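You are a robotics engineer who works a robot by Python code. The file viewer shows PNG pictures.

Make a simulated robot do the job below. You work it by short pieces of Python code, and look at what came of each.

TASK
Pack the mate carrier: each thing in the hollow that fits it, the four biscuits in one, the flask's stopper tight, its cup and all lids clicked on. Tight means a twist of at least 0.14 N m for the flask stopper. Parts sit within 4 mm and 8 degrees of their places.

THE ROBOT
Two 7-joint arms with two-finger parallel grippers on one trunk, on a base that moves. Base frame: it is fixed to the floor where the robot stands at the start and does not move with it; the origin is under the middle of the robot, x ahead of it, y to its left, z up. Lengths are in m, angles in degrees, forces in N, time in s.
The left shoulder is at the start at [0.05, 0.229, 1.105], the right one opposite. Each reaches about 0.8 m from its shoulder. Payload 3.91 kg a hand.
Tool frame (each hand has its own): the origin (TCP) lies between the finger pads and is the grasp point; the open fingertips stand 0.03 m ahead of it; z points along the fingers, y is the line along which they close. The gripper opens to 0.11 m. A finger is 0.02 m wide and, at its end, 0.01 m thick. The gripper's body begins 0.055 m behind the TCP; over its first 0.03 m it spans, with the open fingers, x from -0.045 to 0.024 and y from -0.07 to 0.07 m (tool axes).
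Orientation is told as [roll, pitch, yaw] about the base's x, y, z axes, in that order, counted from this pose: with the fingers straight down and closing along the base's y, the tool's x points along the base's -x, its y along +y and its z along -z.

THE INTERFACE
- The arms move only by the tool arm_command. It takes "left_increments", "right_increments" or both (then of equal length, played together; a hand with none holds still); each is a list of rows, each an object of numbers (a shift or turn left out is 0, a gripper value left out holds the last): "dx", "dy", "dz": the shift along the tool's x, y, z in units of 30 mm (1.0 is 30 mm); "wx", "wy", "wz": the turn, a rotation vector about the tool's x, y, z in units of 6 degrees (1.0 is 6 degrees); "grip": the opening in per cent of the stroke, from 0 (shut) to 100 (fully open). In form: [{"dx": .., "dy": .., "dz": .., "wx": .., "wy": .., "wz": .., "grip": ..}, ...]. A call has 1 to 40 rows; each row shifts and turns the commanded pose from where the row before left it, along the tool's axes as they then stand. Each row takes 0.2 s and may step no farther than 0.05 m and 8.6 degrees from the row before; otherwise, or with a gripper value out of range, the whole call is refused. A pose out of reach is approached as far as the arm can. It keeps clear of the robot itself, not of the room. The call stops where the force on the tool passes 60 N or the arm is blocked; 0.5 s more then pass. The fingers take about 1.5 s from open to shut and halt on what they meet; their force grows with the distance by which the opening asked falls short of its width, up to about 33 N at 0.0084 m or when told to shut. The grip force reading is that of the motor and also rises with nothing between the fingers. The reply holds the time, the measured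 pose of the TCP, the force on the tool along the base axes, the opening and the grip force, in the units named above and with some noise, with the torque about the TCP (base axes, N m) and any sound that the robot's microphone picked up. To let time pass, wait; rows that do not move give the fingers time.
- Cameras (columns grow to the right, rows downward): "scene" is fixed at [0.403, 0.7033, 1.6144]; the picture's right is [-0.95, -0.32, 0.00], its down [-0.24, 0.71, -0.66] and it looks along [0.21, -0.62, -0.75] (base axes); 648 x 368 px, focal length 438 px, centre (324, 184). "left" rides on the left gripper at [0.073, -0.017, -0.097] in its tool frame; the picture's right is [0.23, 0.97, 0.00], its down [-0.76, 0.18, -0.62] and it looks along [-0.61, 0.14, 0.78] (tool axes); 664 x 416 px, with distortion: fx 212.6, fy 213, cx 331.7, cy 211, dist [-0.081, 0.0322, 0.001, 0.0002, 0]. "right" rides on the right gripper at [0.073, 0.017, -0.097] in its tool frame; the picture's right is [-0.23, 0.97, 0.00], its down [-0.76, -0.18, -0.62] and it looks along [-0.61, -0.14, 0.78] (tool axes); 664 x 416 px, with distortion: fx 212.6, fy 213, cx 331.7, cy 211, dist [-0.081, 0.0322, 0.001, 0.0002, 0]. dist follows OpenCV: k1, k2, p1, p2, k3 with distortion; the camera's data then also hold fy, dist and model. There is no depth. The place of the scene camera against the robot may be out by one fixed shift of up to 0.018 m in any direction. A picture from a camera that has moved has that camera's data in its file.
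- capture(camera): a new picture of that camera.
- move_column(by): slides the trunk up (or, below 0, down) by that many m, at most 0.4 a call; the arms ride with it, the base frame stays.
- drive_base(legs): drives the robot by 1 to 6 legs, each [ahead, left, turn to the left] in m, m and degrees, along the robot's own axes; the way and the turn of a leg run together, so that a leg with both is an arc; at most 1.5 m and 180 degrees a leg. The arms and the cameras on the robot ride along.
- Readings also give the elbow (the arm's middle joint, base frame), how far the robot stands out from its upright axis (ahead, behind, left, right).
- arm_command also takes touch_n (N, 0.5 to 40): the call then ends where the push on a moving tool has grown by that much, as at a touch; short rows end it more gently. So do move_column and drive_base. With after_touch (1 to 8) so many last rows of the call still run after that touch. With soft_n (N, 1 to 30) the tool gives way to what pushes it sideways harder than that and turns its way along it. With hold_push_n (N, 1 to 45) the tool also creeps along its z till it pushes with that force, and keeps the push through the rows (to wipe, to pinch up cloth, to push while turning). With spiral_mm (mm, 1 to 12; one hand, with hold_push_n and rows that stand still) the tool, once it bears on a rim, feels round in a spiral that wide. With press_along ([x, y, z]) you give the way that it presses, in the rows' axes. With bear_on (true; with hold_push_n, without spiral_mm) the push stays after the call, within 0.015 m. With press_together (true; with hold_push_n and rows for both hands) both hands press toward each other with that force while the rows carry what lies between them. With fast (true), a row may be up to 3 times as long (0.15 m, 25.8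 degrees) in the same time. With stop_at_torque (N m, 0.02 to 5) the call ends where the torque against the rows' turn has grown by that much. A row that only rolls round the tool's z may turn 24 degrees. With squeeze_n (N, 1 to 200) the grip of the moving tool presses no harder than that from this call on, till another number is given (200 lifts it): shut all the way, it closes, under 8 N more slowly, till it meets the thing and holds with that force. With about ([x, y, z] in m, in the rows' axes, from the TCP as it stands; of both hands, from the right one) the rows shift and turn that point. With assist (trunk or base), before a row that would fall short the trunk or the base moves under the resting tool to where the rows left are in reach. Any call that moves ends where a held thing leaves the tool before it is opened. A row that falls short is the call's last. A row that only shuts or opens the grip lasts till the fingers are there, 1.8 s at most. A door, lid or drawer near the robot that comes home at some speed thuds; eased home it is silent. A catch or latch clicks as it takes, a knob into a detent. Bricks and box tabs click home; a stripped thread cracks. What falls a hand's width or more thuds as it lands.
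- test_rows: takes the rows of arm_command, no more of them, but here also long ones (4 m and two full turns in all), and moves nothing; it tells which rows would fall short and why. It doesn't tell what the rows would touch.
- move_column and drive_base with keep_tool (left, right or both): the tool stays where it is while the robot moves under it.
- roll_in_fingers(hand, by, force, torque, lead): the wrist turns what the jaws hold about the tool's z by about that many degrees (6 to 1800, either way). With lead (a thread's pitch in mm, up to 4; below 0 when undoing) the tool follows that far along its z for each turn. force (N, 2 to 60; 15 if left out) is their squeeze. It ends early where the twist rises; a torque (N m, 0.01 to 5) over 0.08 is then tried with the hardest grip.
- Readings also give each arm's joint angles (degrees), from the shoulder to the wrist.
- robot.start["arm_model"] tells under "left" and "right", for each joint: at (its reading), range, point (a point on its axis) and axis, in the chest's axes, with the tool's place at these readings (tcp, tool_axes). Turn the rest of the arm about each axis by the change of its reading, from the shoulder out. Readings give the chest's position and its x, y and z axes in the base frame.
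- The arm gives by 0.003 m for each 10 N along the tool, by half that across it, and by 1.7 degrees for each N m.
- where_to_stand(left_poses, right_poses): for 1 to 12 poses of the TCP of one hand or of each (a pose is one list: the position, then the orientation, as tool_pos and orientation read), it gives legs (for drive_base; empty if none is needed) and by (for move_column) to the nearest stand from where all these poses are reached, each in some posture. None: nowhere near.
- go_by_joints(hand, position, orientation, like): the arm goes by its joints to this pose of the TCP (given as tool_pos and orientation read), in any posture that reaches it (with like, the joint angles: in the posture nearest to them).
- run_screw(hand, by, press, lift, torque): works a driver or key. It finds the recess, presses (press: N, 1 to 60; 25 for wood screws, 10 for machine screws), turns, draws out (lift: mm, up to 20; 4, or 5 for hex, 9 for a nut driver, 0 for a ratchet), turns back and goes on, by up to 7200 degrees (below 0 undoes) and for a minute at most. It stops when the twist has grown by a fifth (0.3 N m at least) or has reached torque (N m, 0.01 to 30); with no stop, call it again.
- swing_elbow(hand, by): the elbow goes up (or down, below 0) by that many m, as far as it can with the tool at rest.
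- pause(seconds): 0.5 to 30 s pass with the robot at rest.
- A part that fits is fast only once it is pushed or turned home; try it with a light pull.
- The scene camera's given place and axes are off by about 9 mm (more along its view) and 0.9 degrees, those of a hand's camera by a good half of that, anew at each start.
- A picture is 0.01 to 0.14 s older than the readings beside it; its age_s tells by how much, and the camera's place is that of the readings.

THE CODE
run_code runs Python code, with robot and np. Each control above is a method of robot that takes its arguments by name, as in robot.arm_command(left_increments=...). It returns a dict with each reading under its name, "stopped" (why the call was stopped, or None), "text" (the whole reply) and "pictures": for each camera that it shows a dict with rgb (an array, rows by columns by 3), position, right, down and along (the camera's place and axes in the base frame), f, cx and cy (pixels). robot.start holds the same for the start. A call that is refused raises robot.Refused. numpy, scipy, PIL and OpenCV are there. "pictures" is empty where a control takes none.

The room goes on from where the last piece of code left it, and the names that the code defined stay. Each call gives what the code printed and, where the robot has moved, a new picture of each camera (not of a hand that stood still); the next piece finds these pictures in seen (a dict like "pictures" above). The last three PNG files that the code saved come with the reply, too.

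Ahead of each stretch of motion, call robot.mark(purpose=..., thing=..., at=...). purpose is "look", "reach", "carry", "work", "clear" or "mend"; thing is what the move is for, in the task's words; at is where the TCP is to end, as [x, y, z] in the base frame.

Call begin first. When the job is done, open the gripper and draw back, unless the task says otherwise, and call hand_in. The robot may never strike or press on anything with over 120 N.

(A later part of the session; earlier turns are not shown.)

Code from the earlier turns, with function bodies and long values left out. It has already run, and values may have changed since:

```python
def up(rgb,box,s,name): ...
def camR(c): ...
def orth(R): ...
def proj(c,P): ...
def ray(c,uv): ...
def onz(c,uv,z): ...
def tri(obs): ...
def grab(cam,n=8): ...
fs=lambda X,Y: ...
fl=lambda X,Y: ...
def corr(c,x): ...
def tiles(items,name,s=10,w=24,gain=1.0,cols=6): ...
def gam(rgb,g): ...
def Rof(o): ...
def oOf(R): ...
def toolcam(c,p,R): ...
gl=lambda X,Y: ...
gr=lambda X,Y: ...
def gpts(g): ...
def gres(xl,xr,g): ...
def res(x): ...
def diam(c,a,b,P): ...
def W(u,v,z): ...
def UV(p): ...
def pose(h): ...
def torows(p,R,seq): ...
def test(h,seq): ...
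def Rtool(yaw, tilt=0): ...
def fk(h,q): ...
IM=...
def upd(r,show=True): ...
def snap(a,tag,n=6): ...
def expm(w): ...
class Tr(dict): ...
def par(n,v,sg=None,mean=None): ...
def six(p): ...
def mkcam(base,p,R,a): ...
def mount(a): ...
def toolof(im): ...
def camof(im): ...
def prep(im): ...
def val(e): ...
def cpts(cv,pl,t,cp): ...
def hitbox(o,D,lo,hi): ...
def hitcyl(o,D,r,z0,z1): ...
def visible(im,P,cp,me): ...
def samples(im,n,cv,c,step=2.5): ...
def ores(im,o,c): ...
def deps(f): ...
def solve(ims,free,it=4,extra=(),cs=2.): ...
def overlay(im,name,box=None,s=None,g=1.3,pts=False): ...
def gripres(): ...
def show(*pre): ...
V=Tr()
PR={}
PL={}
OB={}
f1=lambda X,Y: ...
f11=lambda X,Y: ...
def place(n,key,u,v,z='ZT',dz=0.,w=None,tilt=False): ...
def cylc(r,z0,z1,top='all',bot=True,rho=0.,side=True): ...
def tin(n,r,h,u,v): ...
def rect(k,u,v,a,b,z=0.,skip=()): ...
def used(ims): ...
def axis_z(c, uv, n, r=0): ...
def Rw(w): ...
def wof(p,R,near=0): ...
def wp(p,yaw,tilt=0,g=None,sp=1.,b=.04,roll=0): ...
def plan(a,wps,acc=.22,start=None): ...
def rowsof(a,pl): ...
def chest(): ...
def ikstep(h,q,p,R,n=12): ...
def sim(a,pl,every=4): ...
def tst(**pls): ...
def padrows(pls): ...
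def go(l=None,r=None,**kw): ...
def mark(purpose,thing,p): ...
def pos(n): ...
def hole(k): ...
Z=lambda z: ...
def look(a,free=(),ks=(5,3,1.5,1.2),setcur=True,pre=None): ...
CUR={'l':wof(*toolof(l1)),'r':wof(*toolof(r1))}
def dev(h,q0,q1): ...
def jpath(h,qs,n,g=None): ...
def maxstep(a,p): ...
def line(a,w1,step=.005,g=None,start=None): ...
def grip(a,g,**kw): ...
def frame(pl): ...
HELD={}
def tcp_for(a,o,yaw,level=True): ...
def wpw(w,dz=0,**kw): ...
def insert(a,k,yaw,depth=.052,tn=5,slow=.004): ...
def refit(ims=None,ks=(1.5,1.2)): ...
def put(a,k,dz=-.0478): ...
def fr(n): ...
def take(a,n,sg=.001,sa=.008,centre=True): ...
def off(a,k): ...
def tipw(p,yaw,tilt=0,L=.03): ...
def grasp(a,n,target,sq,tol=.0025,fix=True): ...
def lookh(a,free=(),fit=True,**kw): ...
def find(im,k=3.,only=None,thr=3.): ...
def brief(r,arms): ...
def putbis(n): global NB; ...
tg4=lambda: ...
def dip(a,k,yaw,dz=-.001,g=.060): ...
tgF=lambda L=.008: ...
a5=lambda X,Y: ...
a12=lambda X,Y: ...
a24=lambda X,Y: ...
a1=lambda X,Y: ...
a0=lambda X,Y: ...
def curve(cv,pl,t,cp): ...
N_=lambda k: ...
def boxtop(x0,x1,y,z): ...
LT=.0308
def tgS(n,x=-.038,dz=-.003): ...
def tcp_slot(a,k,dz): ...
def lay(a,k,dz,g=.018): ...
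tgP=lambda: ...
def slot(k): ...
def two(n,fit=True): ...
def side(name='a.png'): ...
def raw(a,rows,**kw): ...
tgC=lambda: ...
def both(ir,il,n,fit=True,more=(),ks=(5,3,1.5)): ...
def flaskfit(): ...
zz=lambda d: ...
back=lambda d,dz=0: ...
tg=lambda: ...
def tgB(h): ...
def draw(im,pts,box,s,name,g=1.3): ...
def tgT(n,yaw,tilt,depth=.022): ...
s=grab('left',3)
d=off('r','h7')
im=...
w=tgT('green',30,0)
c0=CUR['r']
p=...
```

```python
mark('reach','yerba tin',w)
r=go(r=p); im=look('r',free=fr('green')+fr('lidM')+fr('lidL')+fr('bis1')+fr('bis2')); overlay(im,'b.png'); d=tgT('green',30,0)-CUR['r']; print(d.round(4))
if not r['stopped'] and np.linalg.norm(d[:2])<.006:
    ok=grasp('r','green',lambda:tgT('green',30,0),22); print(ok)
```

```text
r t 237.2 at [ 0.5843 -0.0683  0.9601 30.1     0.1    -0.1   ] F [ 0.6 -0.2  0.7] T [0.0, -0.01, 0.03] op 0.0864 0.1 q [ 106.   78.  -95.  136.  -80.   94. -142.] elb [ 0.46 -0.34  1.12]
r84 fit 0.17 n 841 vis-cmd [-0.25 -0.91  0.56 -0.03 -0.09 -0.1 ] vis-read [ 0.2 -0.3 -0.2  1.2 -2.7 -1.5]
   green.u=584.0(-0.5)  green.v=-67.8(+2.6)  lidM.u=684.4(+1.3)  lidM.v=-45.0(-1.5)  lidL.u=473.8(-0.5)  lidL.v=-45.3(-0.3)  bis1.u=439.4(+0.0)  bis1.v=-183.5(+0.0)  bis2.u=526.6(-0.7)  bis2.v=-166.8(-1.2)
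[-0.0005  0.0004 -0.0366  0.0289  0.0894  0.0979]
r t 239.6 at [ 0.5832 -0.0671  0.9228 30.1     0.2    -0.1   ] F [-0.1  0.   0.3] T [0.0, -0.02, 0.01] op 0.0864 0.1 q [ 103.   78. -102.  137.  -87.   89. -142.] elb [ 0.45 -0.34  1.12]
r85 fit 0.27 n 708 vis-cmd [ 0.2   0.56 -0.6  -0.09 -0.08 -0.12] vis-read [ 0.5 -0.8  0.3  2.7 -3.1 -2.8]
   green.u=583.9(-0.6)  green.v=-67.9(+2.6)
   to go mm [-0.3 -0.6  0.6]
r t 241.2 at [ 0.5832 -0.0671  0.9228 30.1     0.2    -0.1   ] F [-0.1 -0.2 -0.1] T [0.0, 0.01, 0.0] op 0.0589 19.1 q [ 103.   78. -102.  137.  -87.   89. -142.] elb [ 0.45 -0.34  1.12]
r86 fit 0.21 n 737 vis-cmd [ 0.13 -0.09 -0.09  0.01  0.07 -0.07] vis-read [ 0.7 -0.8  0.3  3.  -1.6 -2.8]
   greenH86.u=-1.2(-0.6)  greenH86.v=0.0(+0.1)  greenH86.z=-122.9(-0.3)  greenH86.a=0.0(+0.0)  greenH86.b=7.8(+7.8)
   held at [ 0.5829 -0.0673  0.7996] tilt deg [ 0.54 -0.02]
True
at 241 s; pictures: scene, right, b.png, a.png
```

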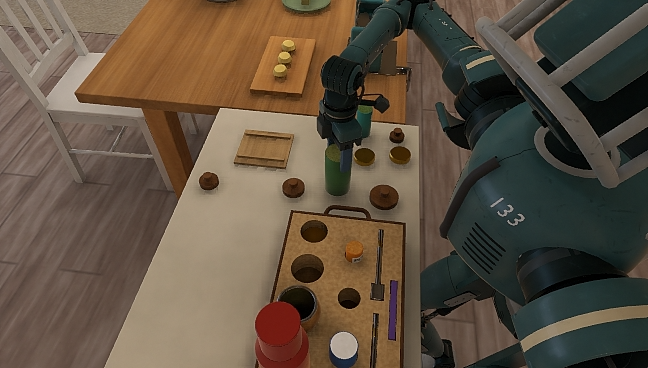

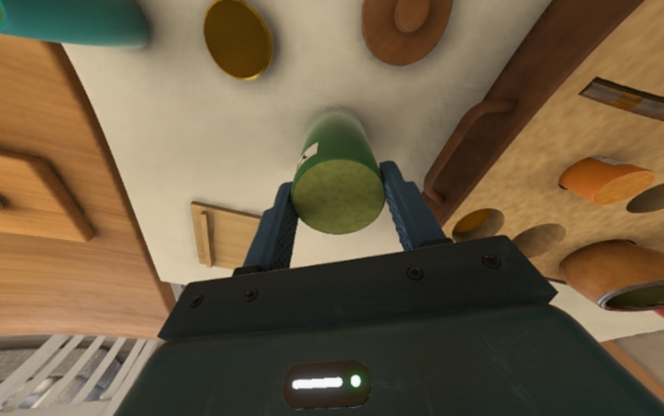

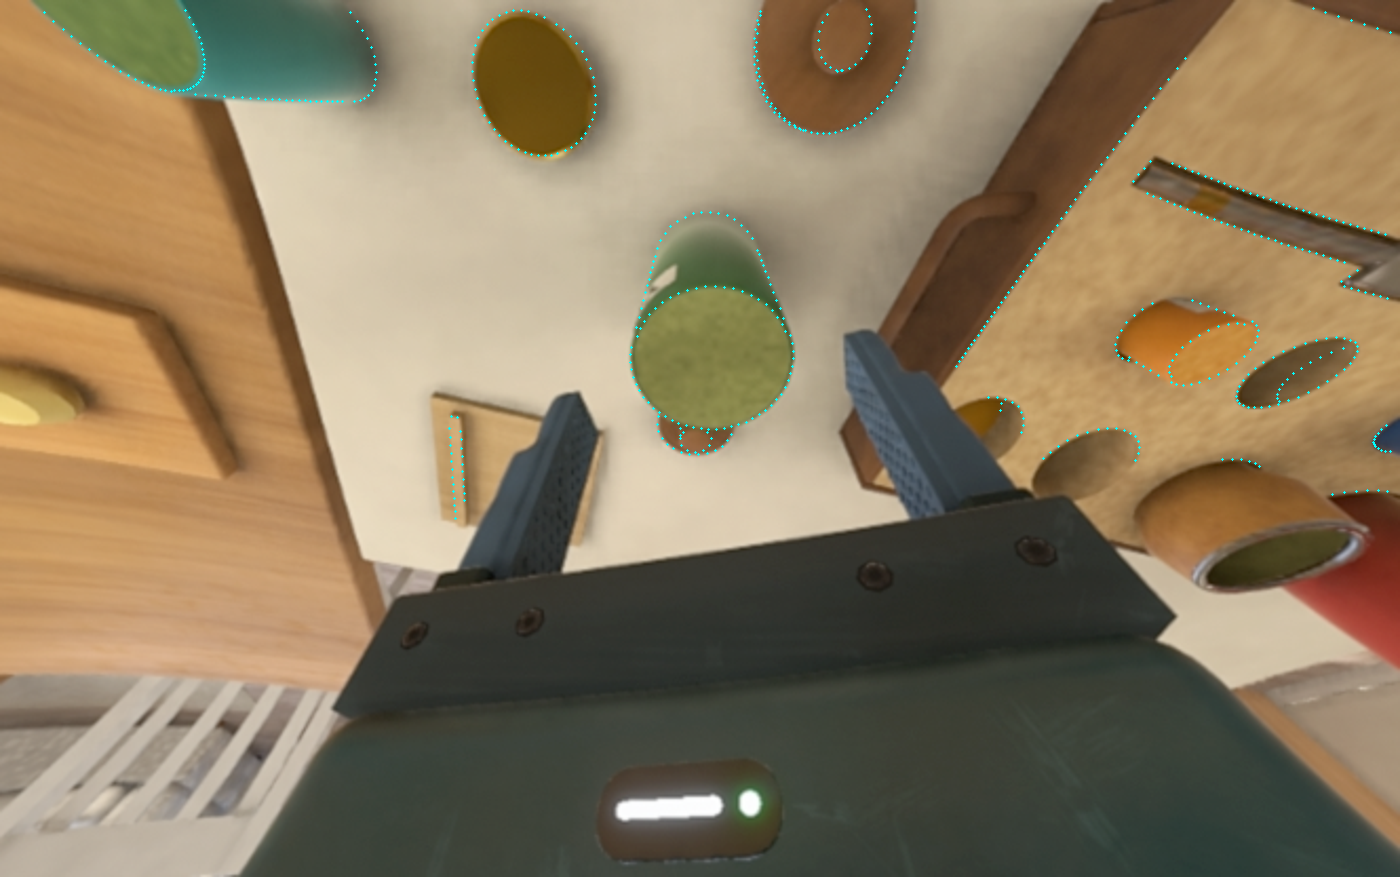

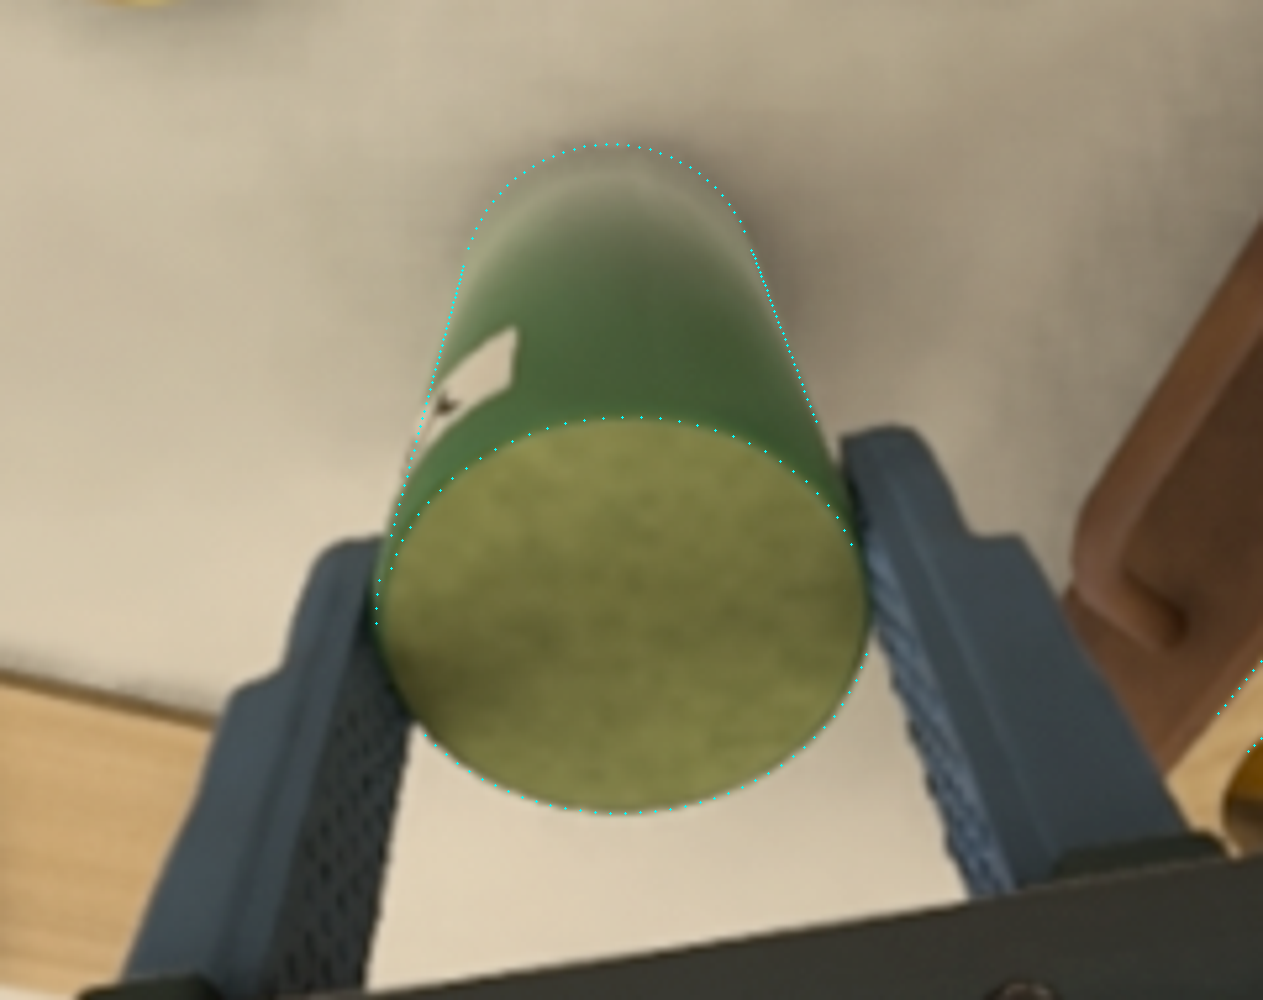

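```python
V['greenH86.b']=0.003; V['greenH86.u']=-.0007
w=tcp_for('r',hole('h2')+Z(.008),40); c0=CUR['r']
p=plan('r',[wpw(c0,.10,b=.035),wp([.61,.12,1.025],38),wpw(w,.025,b=.02,sp=.6),wpw(w,sp=.35)])
tst(r=p); mark('carry','yerba tin',tcp_for('r',hole('h2')+Z(-.048),40))
r=go(r=p); im=lookh('r'); d=off('r','h2'); overlay(im,'a.png',(180,40,500,280))
```

```text
test: [15] every row is in reach
r t 244.7 at [ 0.6121  0.1927  0.9885 40.2    -0.1     0.1   ] F [ 0.4 -1.  -1. ] T [0.02, 0.03, 0.0] op 0.0589 19.5 q [ 108.   23.  -95.  109.  -74.   86. -126.] elb [ 0.62 -0.11  1.19]
r87 fit 0.18 n 1036 vis-cmd [-0.01  2.02 -0.77  0.01  0.12  0.15] vis-read [ 1.6 -0.4 -0.4 -0.3  1.5 -2.1]
   greenH86.u=-1.1(-0.5)  greenH86.v=-0.1(-0.1)  greenH86.z=-122.8(-0.3)  greenH86.a=-1.1(-1.1)  greenH86.b=6.4(+6.4)
   held at [0.6136 0.1912 0.8645] tilt deg [0.18 0.29]
   off mm [-0.33  1.43  7.27]
at 245 s; pictures: scene, right, a.png
```

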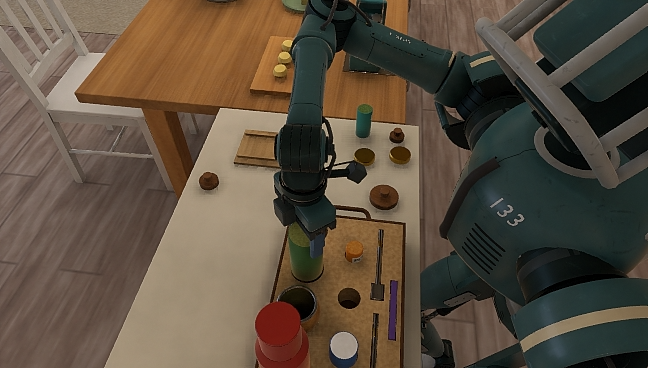

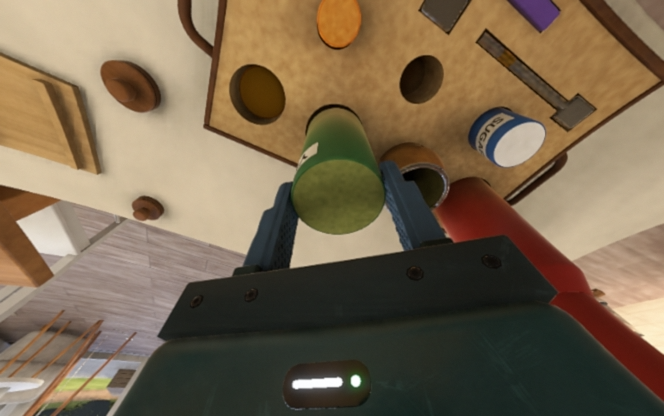

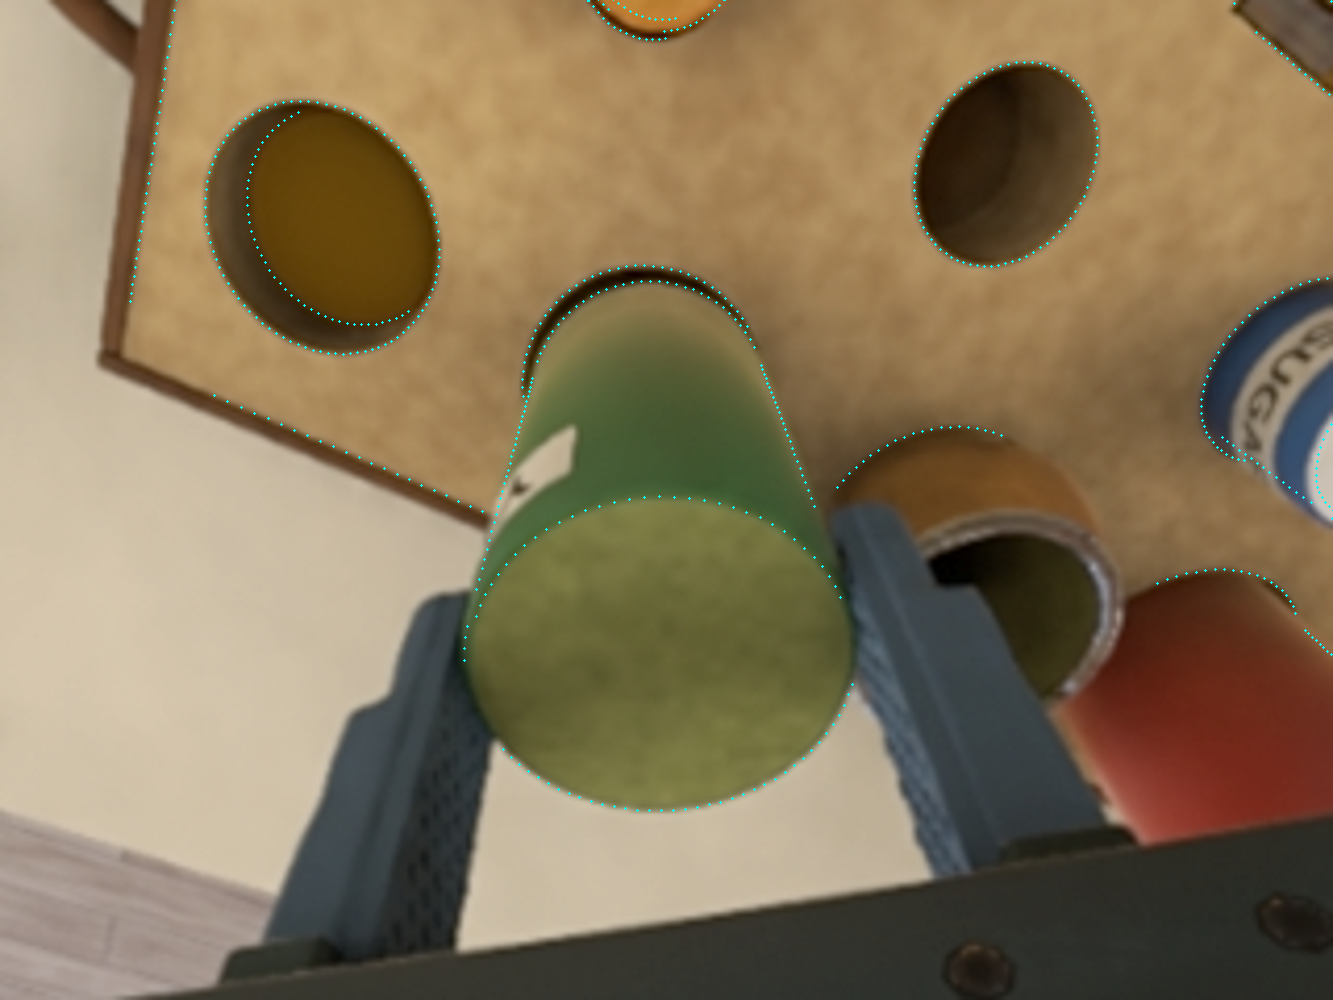

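```python
def seat(k,yaw,thing,g,pre=True):
    if pre:
        go(r=line('r',tcp_for('r',hole(k)+Z(.003),yaw),.003),touch_n=4); lookh('r',fit=False); d=off('r',k)
        if np.linalg.norm(d[:2])>.0014: print('NOT INSERTED'); return False
    r=insert('r',k,yaw); im=lookh('r',fit=False); d=off('r',k); overlay(im,'a.png',(180,40,500,280))
    if d[2]>-.045: print('NOT DOWN'); return False
    mark('clear',thing,CUR['r']); grip('r',g); f_=put('r',k); im=look('r',free=f_); overlay(im,'a.png',(180,40,500,280)); return True
print(seat('h2',40,'yerba tin',.074))
```

```text
r t 245.4 at [ 0.6134  0.1893  0.983  40.2    -0.1     0.1   ] F [ 0.2 -1.1 -1.8] T [0.03, 0.0, -0.02] op 0.0589 19.8 q [ 107.   23.  -96.  109.  -75.   86. -126.] elb [ 0.61 -0.11  1.19]
r88 fit 0.17 n 896 vis-cmd [ 0.41 -0.37 -0.48  0.01  0.36  0.1 ] vis-read [ 0.8  0.2  0.6 -1.5  1.  -2.3]
   held at [0.6139 0.1888 0.8597] tilt deg [0.22 0.31]
   off mm [-0.06 -1.03  2.52]
r t 249.3 at [ 0.6124  0.1904  0.9309 40.     -0.5     0.1   ] F [-0.7  0.4  0.1] T [-0.04, 0.04, -0.01] op 0.0589 19.5 q [ 102.   23. -100.  111.  -82.   82. -124.] elb [ 0.62 -0.11  1.16]
  stopped: stopped in row 16 (right hand): the force on the tool changed by as much as was asked; the commanded pose now lies on the row's line, as far along as the tool got {}
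depth by reading 0.04914086704323117
r89 fit 0.21 n 945 vis-cmd [ 2.02 -0.43  0.23  0.02  0.03 -0.03] vis-read [ 1.   0.2  0.4 -0.5  1.  -0.4]
   held at [0.6143 0.1899 0.8083] tilt deg [-0.07  0.02]
   off mm [  0.44   0.07 -48.91]
r t 250.3 at [ 0.6124  0.1904  0.9308 40.     -0.5     0.1   ] F [0.  0.3 0.3] T [-0.03, 0.01, -0.01] op 0.074 0.0 q [ 102.   23. -100.  111.  -82.   82. -124.] elb [ 0.62 -0.11  1.16]
r90 fit 0.22 n 1055 vis-cmd [-0.1  -0.04 -0.04 -0.   -0.02  0.  ] vis-read [ 0.9  0.2  0.4 -0.2  0.6 -0.5]
   greenC.u=615.1(+1.2)  greenC.v=190.5(+0.7)  greenC.dz=-49.3(-1.5)
True
at 250 s; pictures: scene, right, a.png
```

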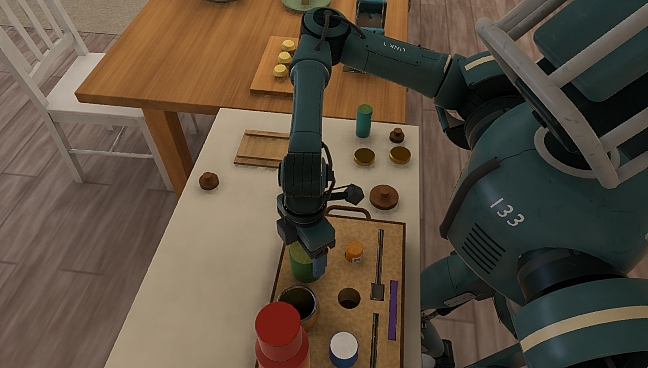

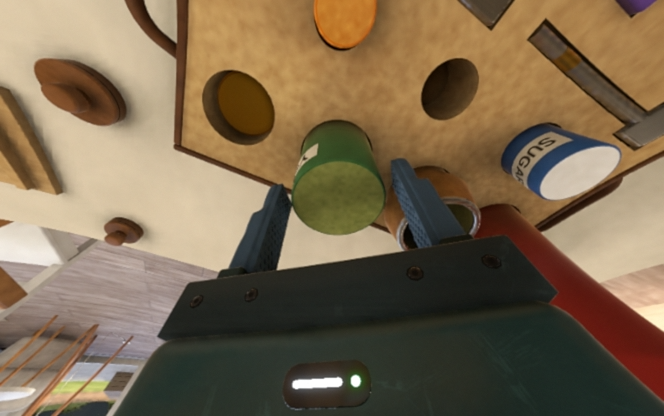

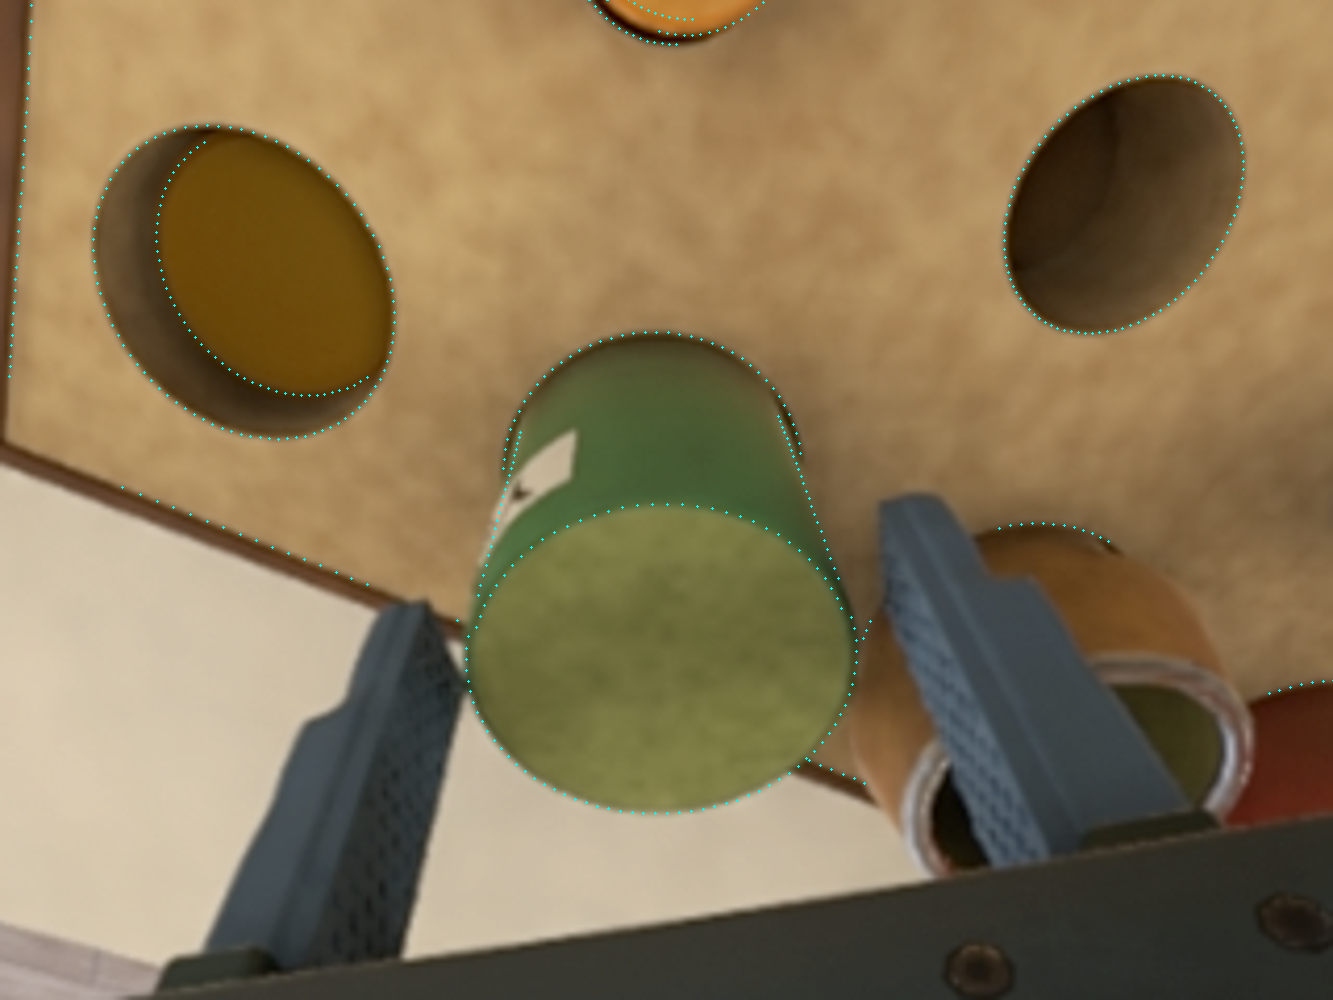

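```python
def tgL(n,yaw,tilt=0):
    gap=.0015+.009*abs(np.sin(np.radians(tilt)))
    return tipw(pos(n)+Z(V['lid.h']+gap+.012),yaw,tilt,LT-.012)
w=tgL('lidM',15,-6); c0=CUR['r']; print(w)
p=plan('r',[wpw(c0,.05,b=.022),wp([.66,.06,.96],25,-3,g=.044),wpw(w,.065,b=.03),wpw(w,.027,sp=.4)])
print(len(p)); sim('r',p,2); tst(r=p)
```

```text
[ 0.6825 -0.0455  0.8448 15.     -6.      0.    ]
13
r 1 [ 0.614  0.19   0.954 40.014 -0.492  0.073] q [ 104.   23.  -98.  110.  -79.   84. -125.] elbow [ 0.62 -0.11  1.17] err 0.000
r 3 [ 0.629  0.149  0.974 35.274 -1.284  0.05 ] q [ 107.   31.  -97.  113.  -77.   85. -125.] elbow [ 0.61 -0.15  1.18] err 0.000
r 5 [ 0.657  0.068  0.959 26.006 -2.904  0.008] q [ 106.   47. -100.  118.  -82.   85. -126.] elbow [ 0.57 -0.23  1.16] err 0.000
r 7 [ 0.673 -0.     0.931 19.281 -4.716  0.   ] q [ 104.   59. -103.  120.  -88.   82. -129.] elbow [ 0.54 -0.28  1.14] err 0.000
r 9 [ 0.681 -0.039  0.905 15.595 -5.822  0.   ] q [ 102.   66. -106.  120.  -93.   79. -132.] elbow [ 0.51 -0.3   1.13] err 0.000
r 11 [ 0.682 -0.046  0.877 15.    -6.     0.   ] q [  99.   66. -108.  119.  -96.   76. -131.] elbow [ 0.51 -0.3   1.12] err 0.000
r 12 [ 0.682 -0.046  0.872 15.    -6.     0.   ] q [  98.   66. -108.  119.  -97.   75. -131.] elbow [ 0.51 -0.3   1.12] err 0.000
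test: [13] every row is in reach
at 250 s; pictures: scene
```

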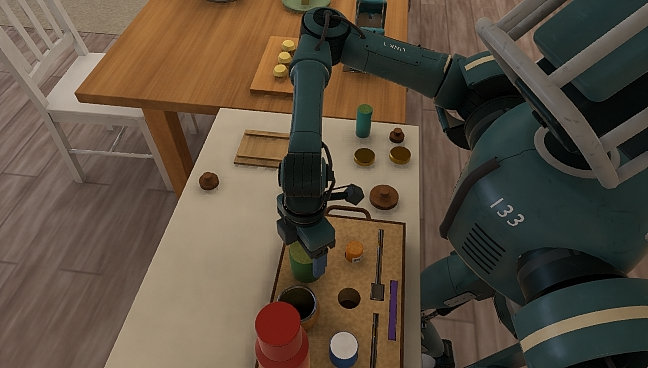

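```python
p=plan('r',[wpw(c0,.06,b=.022),wp([.66,.06,.972],25,-3),wpw(w,.065,b=.03,g=.044),wpw(w,.027,sp=.4)])
print([(x[0][:3].round(3).tolist(),x[1]) for x in p])
mark('reach','sugar tin lid',w)
r=go(r=p); im=look('r',free=fr('lidM')); overlay(im,'a.png',(220,80,460,270)); d=tgL('lidM',15,-6)-CUR['r']; print(d.round(4)); print(OB['lidM'])
```

```text
[([0.614, 0.19, 0.937], None), ([0.614, 0.19, 0.952], None), ([0.615, 0.189, 0.976], None), ([0.623, 0.165, 0.987], None), ([0.636, 0.127, 0.982], None), ([0.65, 0.088, 0.976], None), ([0.662, 0.05, 0.964], 0.044), ([0.669, 0.017, 0.947], 0.044), ([0.675, -0.009, 0.931], 0.044), ([0.679, -0.03, 0.918], 0.044), ([0.681, -0.041, 0.903], None), ([0.682, -0.045, 0.888], None), ([0.682, -0.046, 0.877], None), ([0.682, -0.046, 0.872], None)]
r t 253.6 at [ 0.6829 -0.0448  0.8718 15.1    -5.8    -0.2   ] F [-0.7  0.7  0.7] T [0.01, 0.01, 0.02] op 0.0438 0.0 q [  98.   66. -107.  119.  -97.   75. -131.] elb [ 0.51 -0.3   1.12]
r91 fit 0.17 n 296 vis-cmd [ 1.3  -1.4   0.15  0.29  0.06 -0.43] vis-read [ 0.9 -1.5  0.6  5.7 -1.3  3.3]
   lidM.u=684.5(+1.4)  lidM.v=-45.9(-2.4)
[-0.0012  0.0005 -0.0272 -0.2861 -0.0555  0.4311]
{'curves': [('c', 'lidM.r', 'lid.h', 'all', 0.0), ('c', 'lidM.r', 0.0, 'near', 0.0), ('s', 'lidM.r', 0.0, 'lidM.r', 'lid.h', 1), ('s', 'lidM.r', 0.0, 'lidM.r', 'lid.h', -1), ('c', 'knob.r', 'knob.h', 'all', 0.0), ('s', 'knob.r', 'lid.h', 'knob.r', 'knob.h', 1), ('s', 'knob.r', 'lid.h', 'knob.r', 'knob.h', -1)], 'solid': [('c', 'lidM.r', 0.0, 'lid.h'), ('c', 'knob.r', 'lid.h', 'knob.h')]}
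at 254 s; pictures: scene, right, a.png
```

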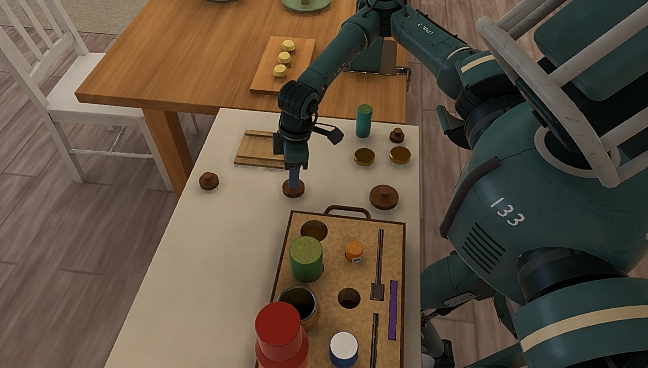

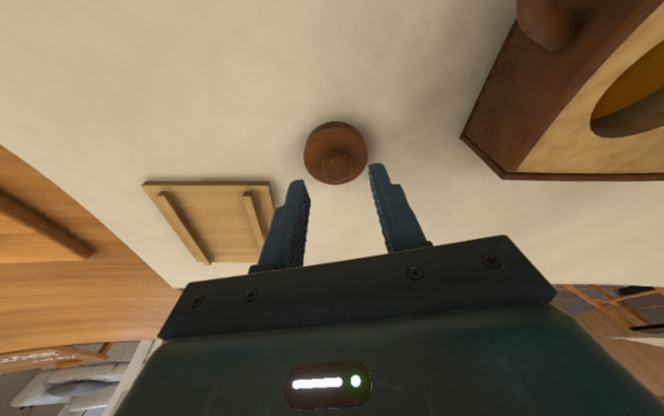

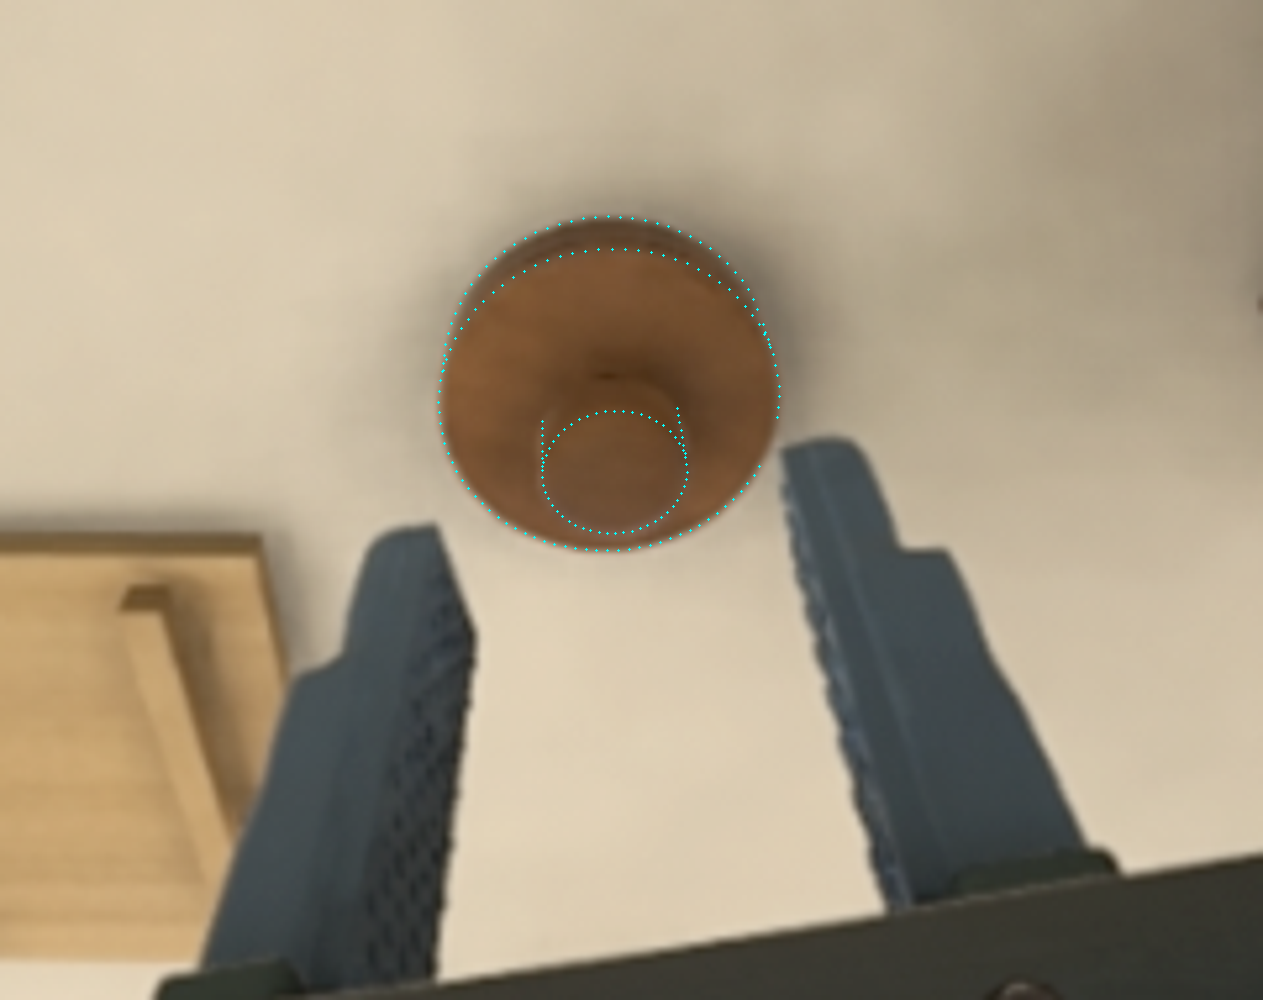

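```python
ok=grasp('r','lidM',lambda:tgL('lidM',15,-6),30); print(ok)
def top(n): o,R=frame(PL[n]); return o+R[:,2]*V[n+'.h']
up(gam(IM[-1]['c']['rgb'],1.8),(280,110,400,220),8,'b.png')
s=grab('left',6); c=s['rgb']; up(gam(c,1.5),(250,80,420,160),8,'c.png')
```

```text
r t 255.5 at [ 0.6806 -0.0449  0.845  14.6    -6.3     0.5   ] F [ 0.7 -0.7  0. ] T [0.0, 0.04, 0.02] op 0.0438 0.1 q [  94.   65. -109.  119. -101.   72. -129.] elb [ 0.52 -0.3   1.11]
r92 fit 0.16 n 202 vis-cmd [ 0.03  0.24 -0.92 -0.37 -0.3   0.49] vis-read [ 1.6 -1.3 -0.3  0.8  0.5 -0.3]
   lidM.u=684.6(+1.5)  lidM.v=-45.5(-2.0)
   to go mm [0.  0.2 0.9]
r t 256.2 at [ 0.6803 -0.0449  0.8452 14.6    -6.3     0.5   ] F [-0.   0.1  0.2] T [0.02, 0.02, 0.02] op 0.0199 33.4 q [  94.   65. -109.  119. -101.   72. -129.] elb [ 0.52 -0.3   1.11]
r93 fit 0.13 n 173 vis-cmd [-0.18  0.19  0.05 -0.05 -0.01  0.05] vis-read [ 1.7 -1.1 -0.5 -0.   0.1 -1.4]
   lidMH93.u=2.4(+0.3)  lidMH93.v=0.4(+0.3)  lidMH93.z=-44.1(-0.2)  lidMH93.a=1.3(+1.3)  lidMH93.b=-9.6(-9.6)
   held at [ 0.6849 -0.0456  0.7999] tilt deg [-0.57 -0.03]
True
at 256 s; pictures: scene, right, a.png, b.png, c.png
```

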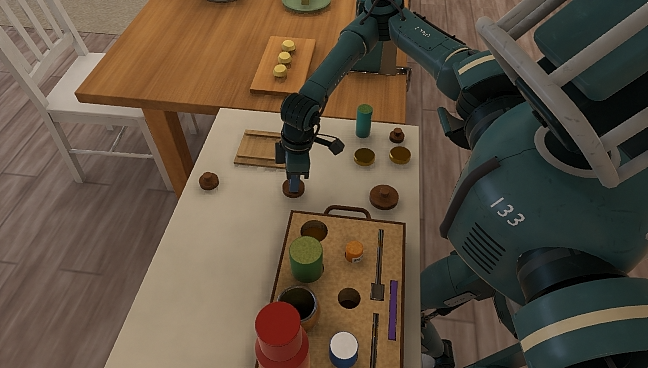

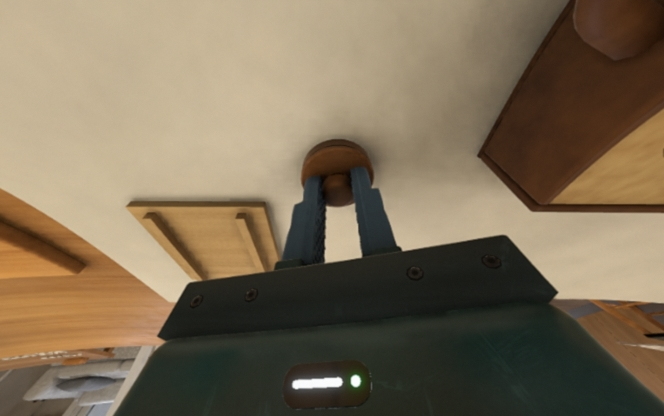

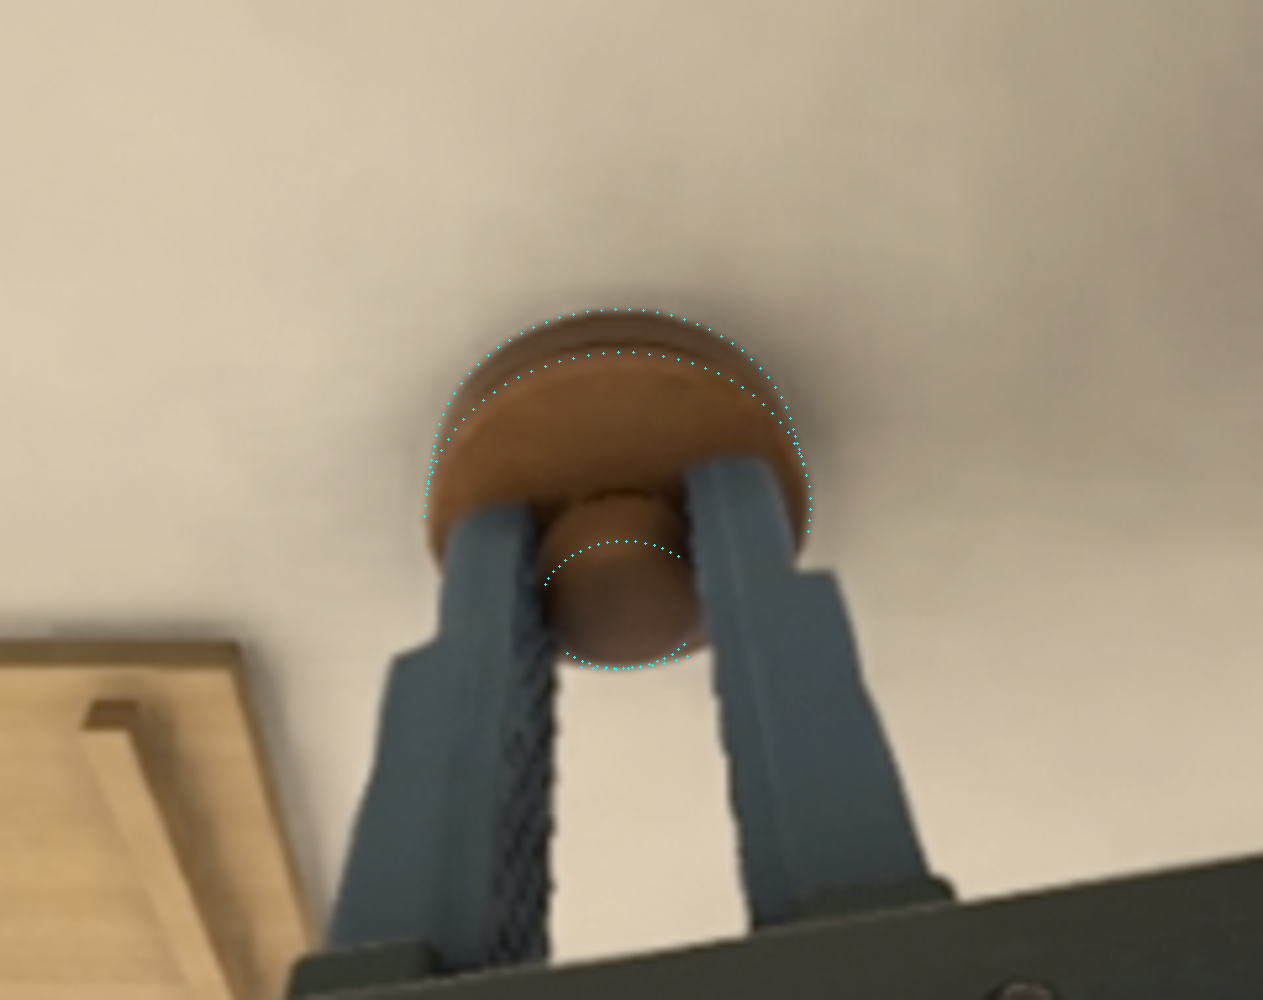

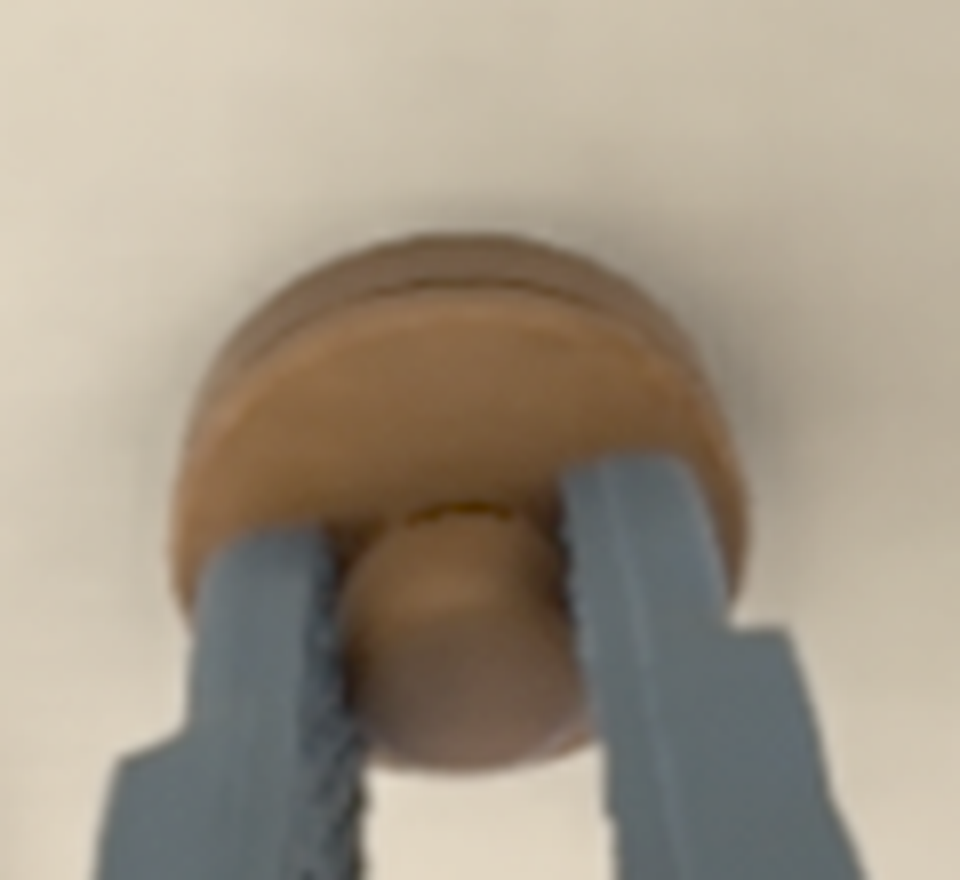

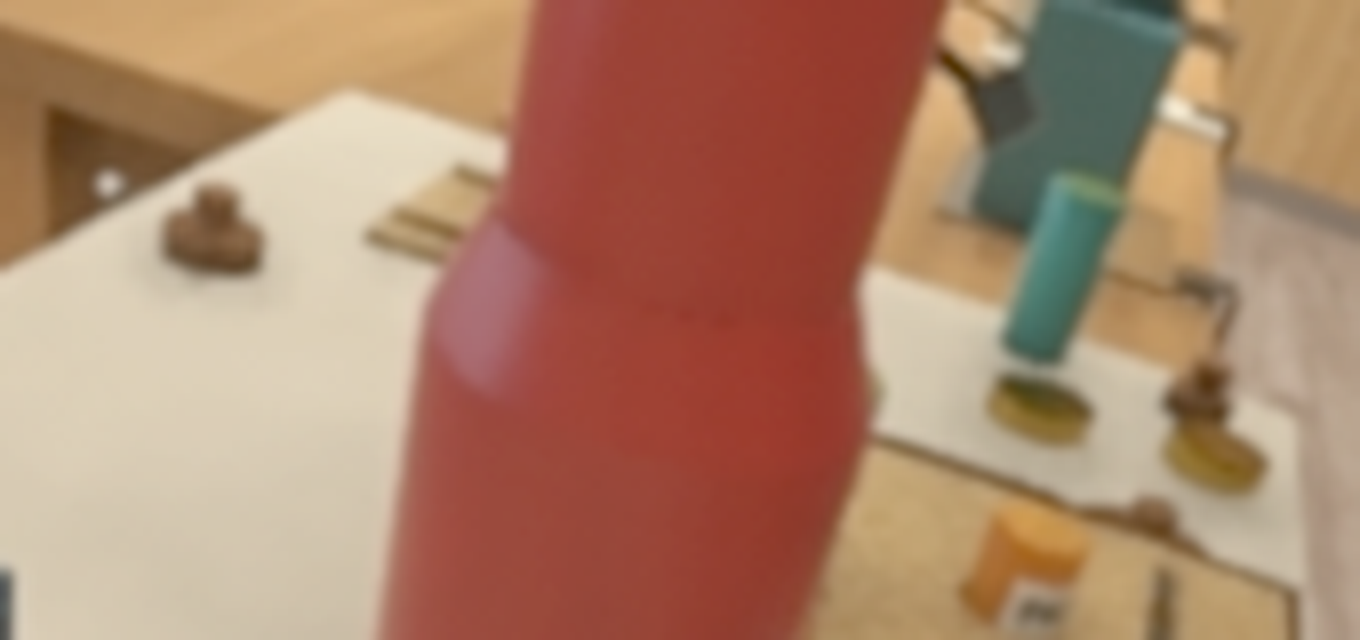

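```python
def level(a='r'):
    pl=HELD[a][1]
    for k in 'ab': V[pl[k]]=0.; PR[pl[k]]=(0.,.002)
level()
w=tcp_for('r',top('blue')+Z(.012),30,level=False); c0=CUR['r']; print(w)
p=plan('r',[wpw(c0,.11,b=.05),wp([.55,.11,.988],22,w[4]),wp([.513,.28,.985],29,w[4],b=.04),wpw(w,.018,b=.015,sp=.5),wpw(w,sp=.35)])
sim('r',p); tst(r=p); mark('carry','sugar tin lid',tcp_for('r',top('blue')+Z(-.006),30))
r=go(r=p); im=lookh('r',free=fr('blue')); d=off('r',top('blue')); overlay(im,'a.png',(240,90,440,240))
s=grab('left',4); up(gam(s['rgb'],1.3),(300,60,480,220),6,'b.png')
```

```text
[ 0.527   0.34    0.9564 30.     -6.296   0.49  ]
r 3 [ 0.681 -0.044  0.924 14.67  -6.305  0.534] q [ 103.   66. -103.  120.  -91.   82. -131.] elbow [ 0.51 -0.31  1.13] err 0.000
r 7 [ 0.583  0.071  0.98  20.156 -6.298  0.134] q [ 110.   48.  -96.  134.  -81.   86. -106.] elbow [ 0.57 -0.24  1.18] err 0.000
r 11 [ 0.525  0.223  0.986 26.665 -6.296  0.   ] q [110.  14. -92. 121. -78.  82. -91.] elbow [ 0.61 -0.06  1.21] err 0.000
r 15 [ 0.522  0.32   0.978 29.67  -6.296  0.328] q [109.  -3. -93. 102. -79.  82. -95.] elbow [0.6  0.03 1.2 ] err 0.000
r 18 [ 0.527  0.34   0.956 30.    -6.296  0.49 ] q [106.  -7. -95.  98. -81.  80. -97.] elbow [0.6  0.05 1.19] err 0.000
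test: [19] every row is in reach
r t 260.3 at [ 0.5262  0.3417  0.9589 30.2    -6.3     0.6   ] F [-0.1  0.3 -1.1] T [0.0, 0.0, -0.04] op 0.0199 33.0 q [107.  -7. -95.  98. -80.  80. -97.] elb [0.6  0.05 1.19]
r94 fit 0.14 n 1059 vis-cmd [-0.25  1.3   2.53  0.1  -0.06 -0.03] vis-read [ 0.3 -0.3  0.3  1.6 -0.3 -0.6]
   lidMH93.u=2.0(-0.1)  lidMH93.v=0.1(-0.0)  lidMH93.z=-44.1(-0.2)  lidMH93.a=-0.5(-0.5)  lidMH93.b=-0.9(-0.9)  blueC.u=529.1(-1.0)  blueC.v=340.8(+0.5)
   held at [0.5286 0.342  0.9148] tilt deg [-0.1  -0.05]
   off mm [-0.46  1.16 14.48]
at 260 s; pictures: scene, right, a.png, b.png
```

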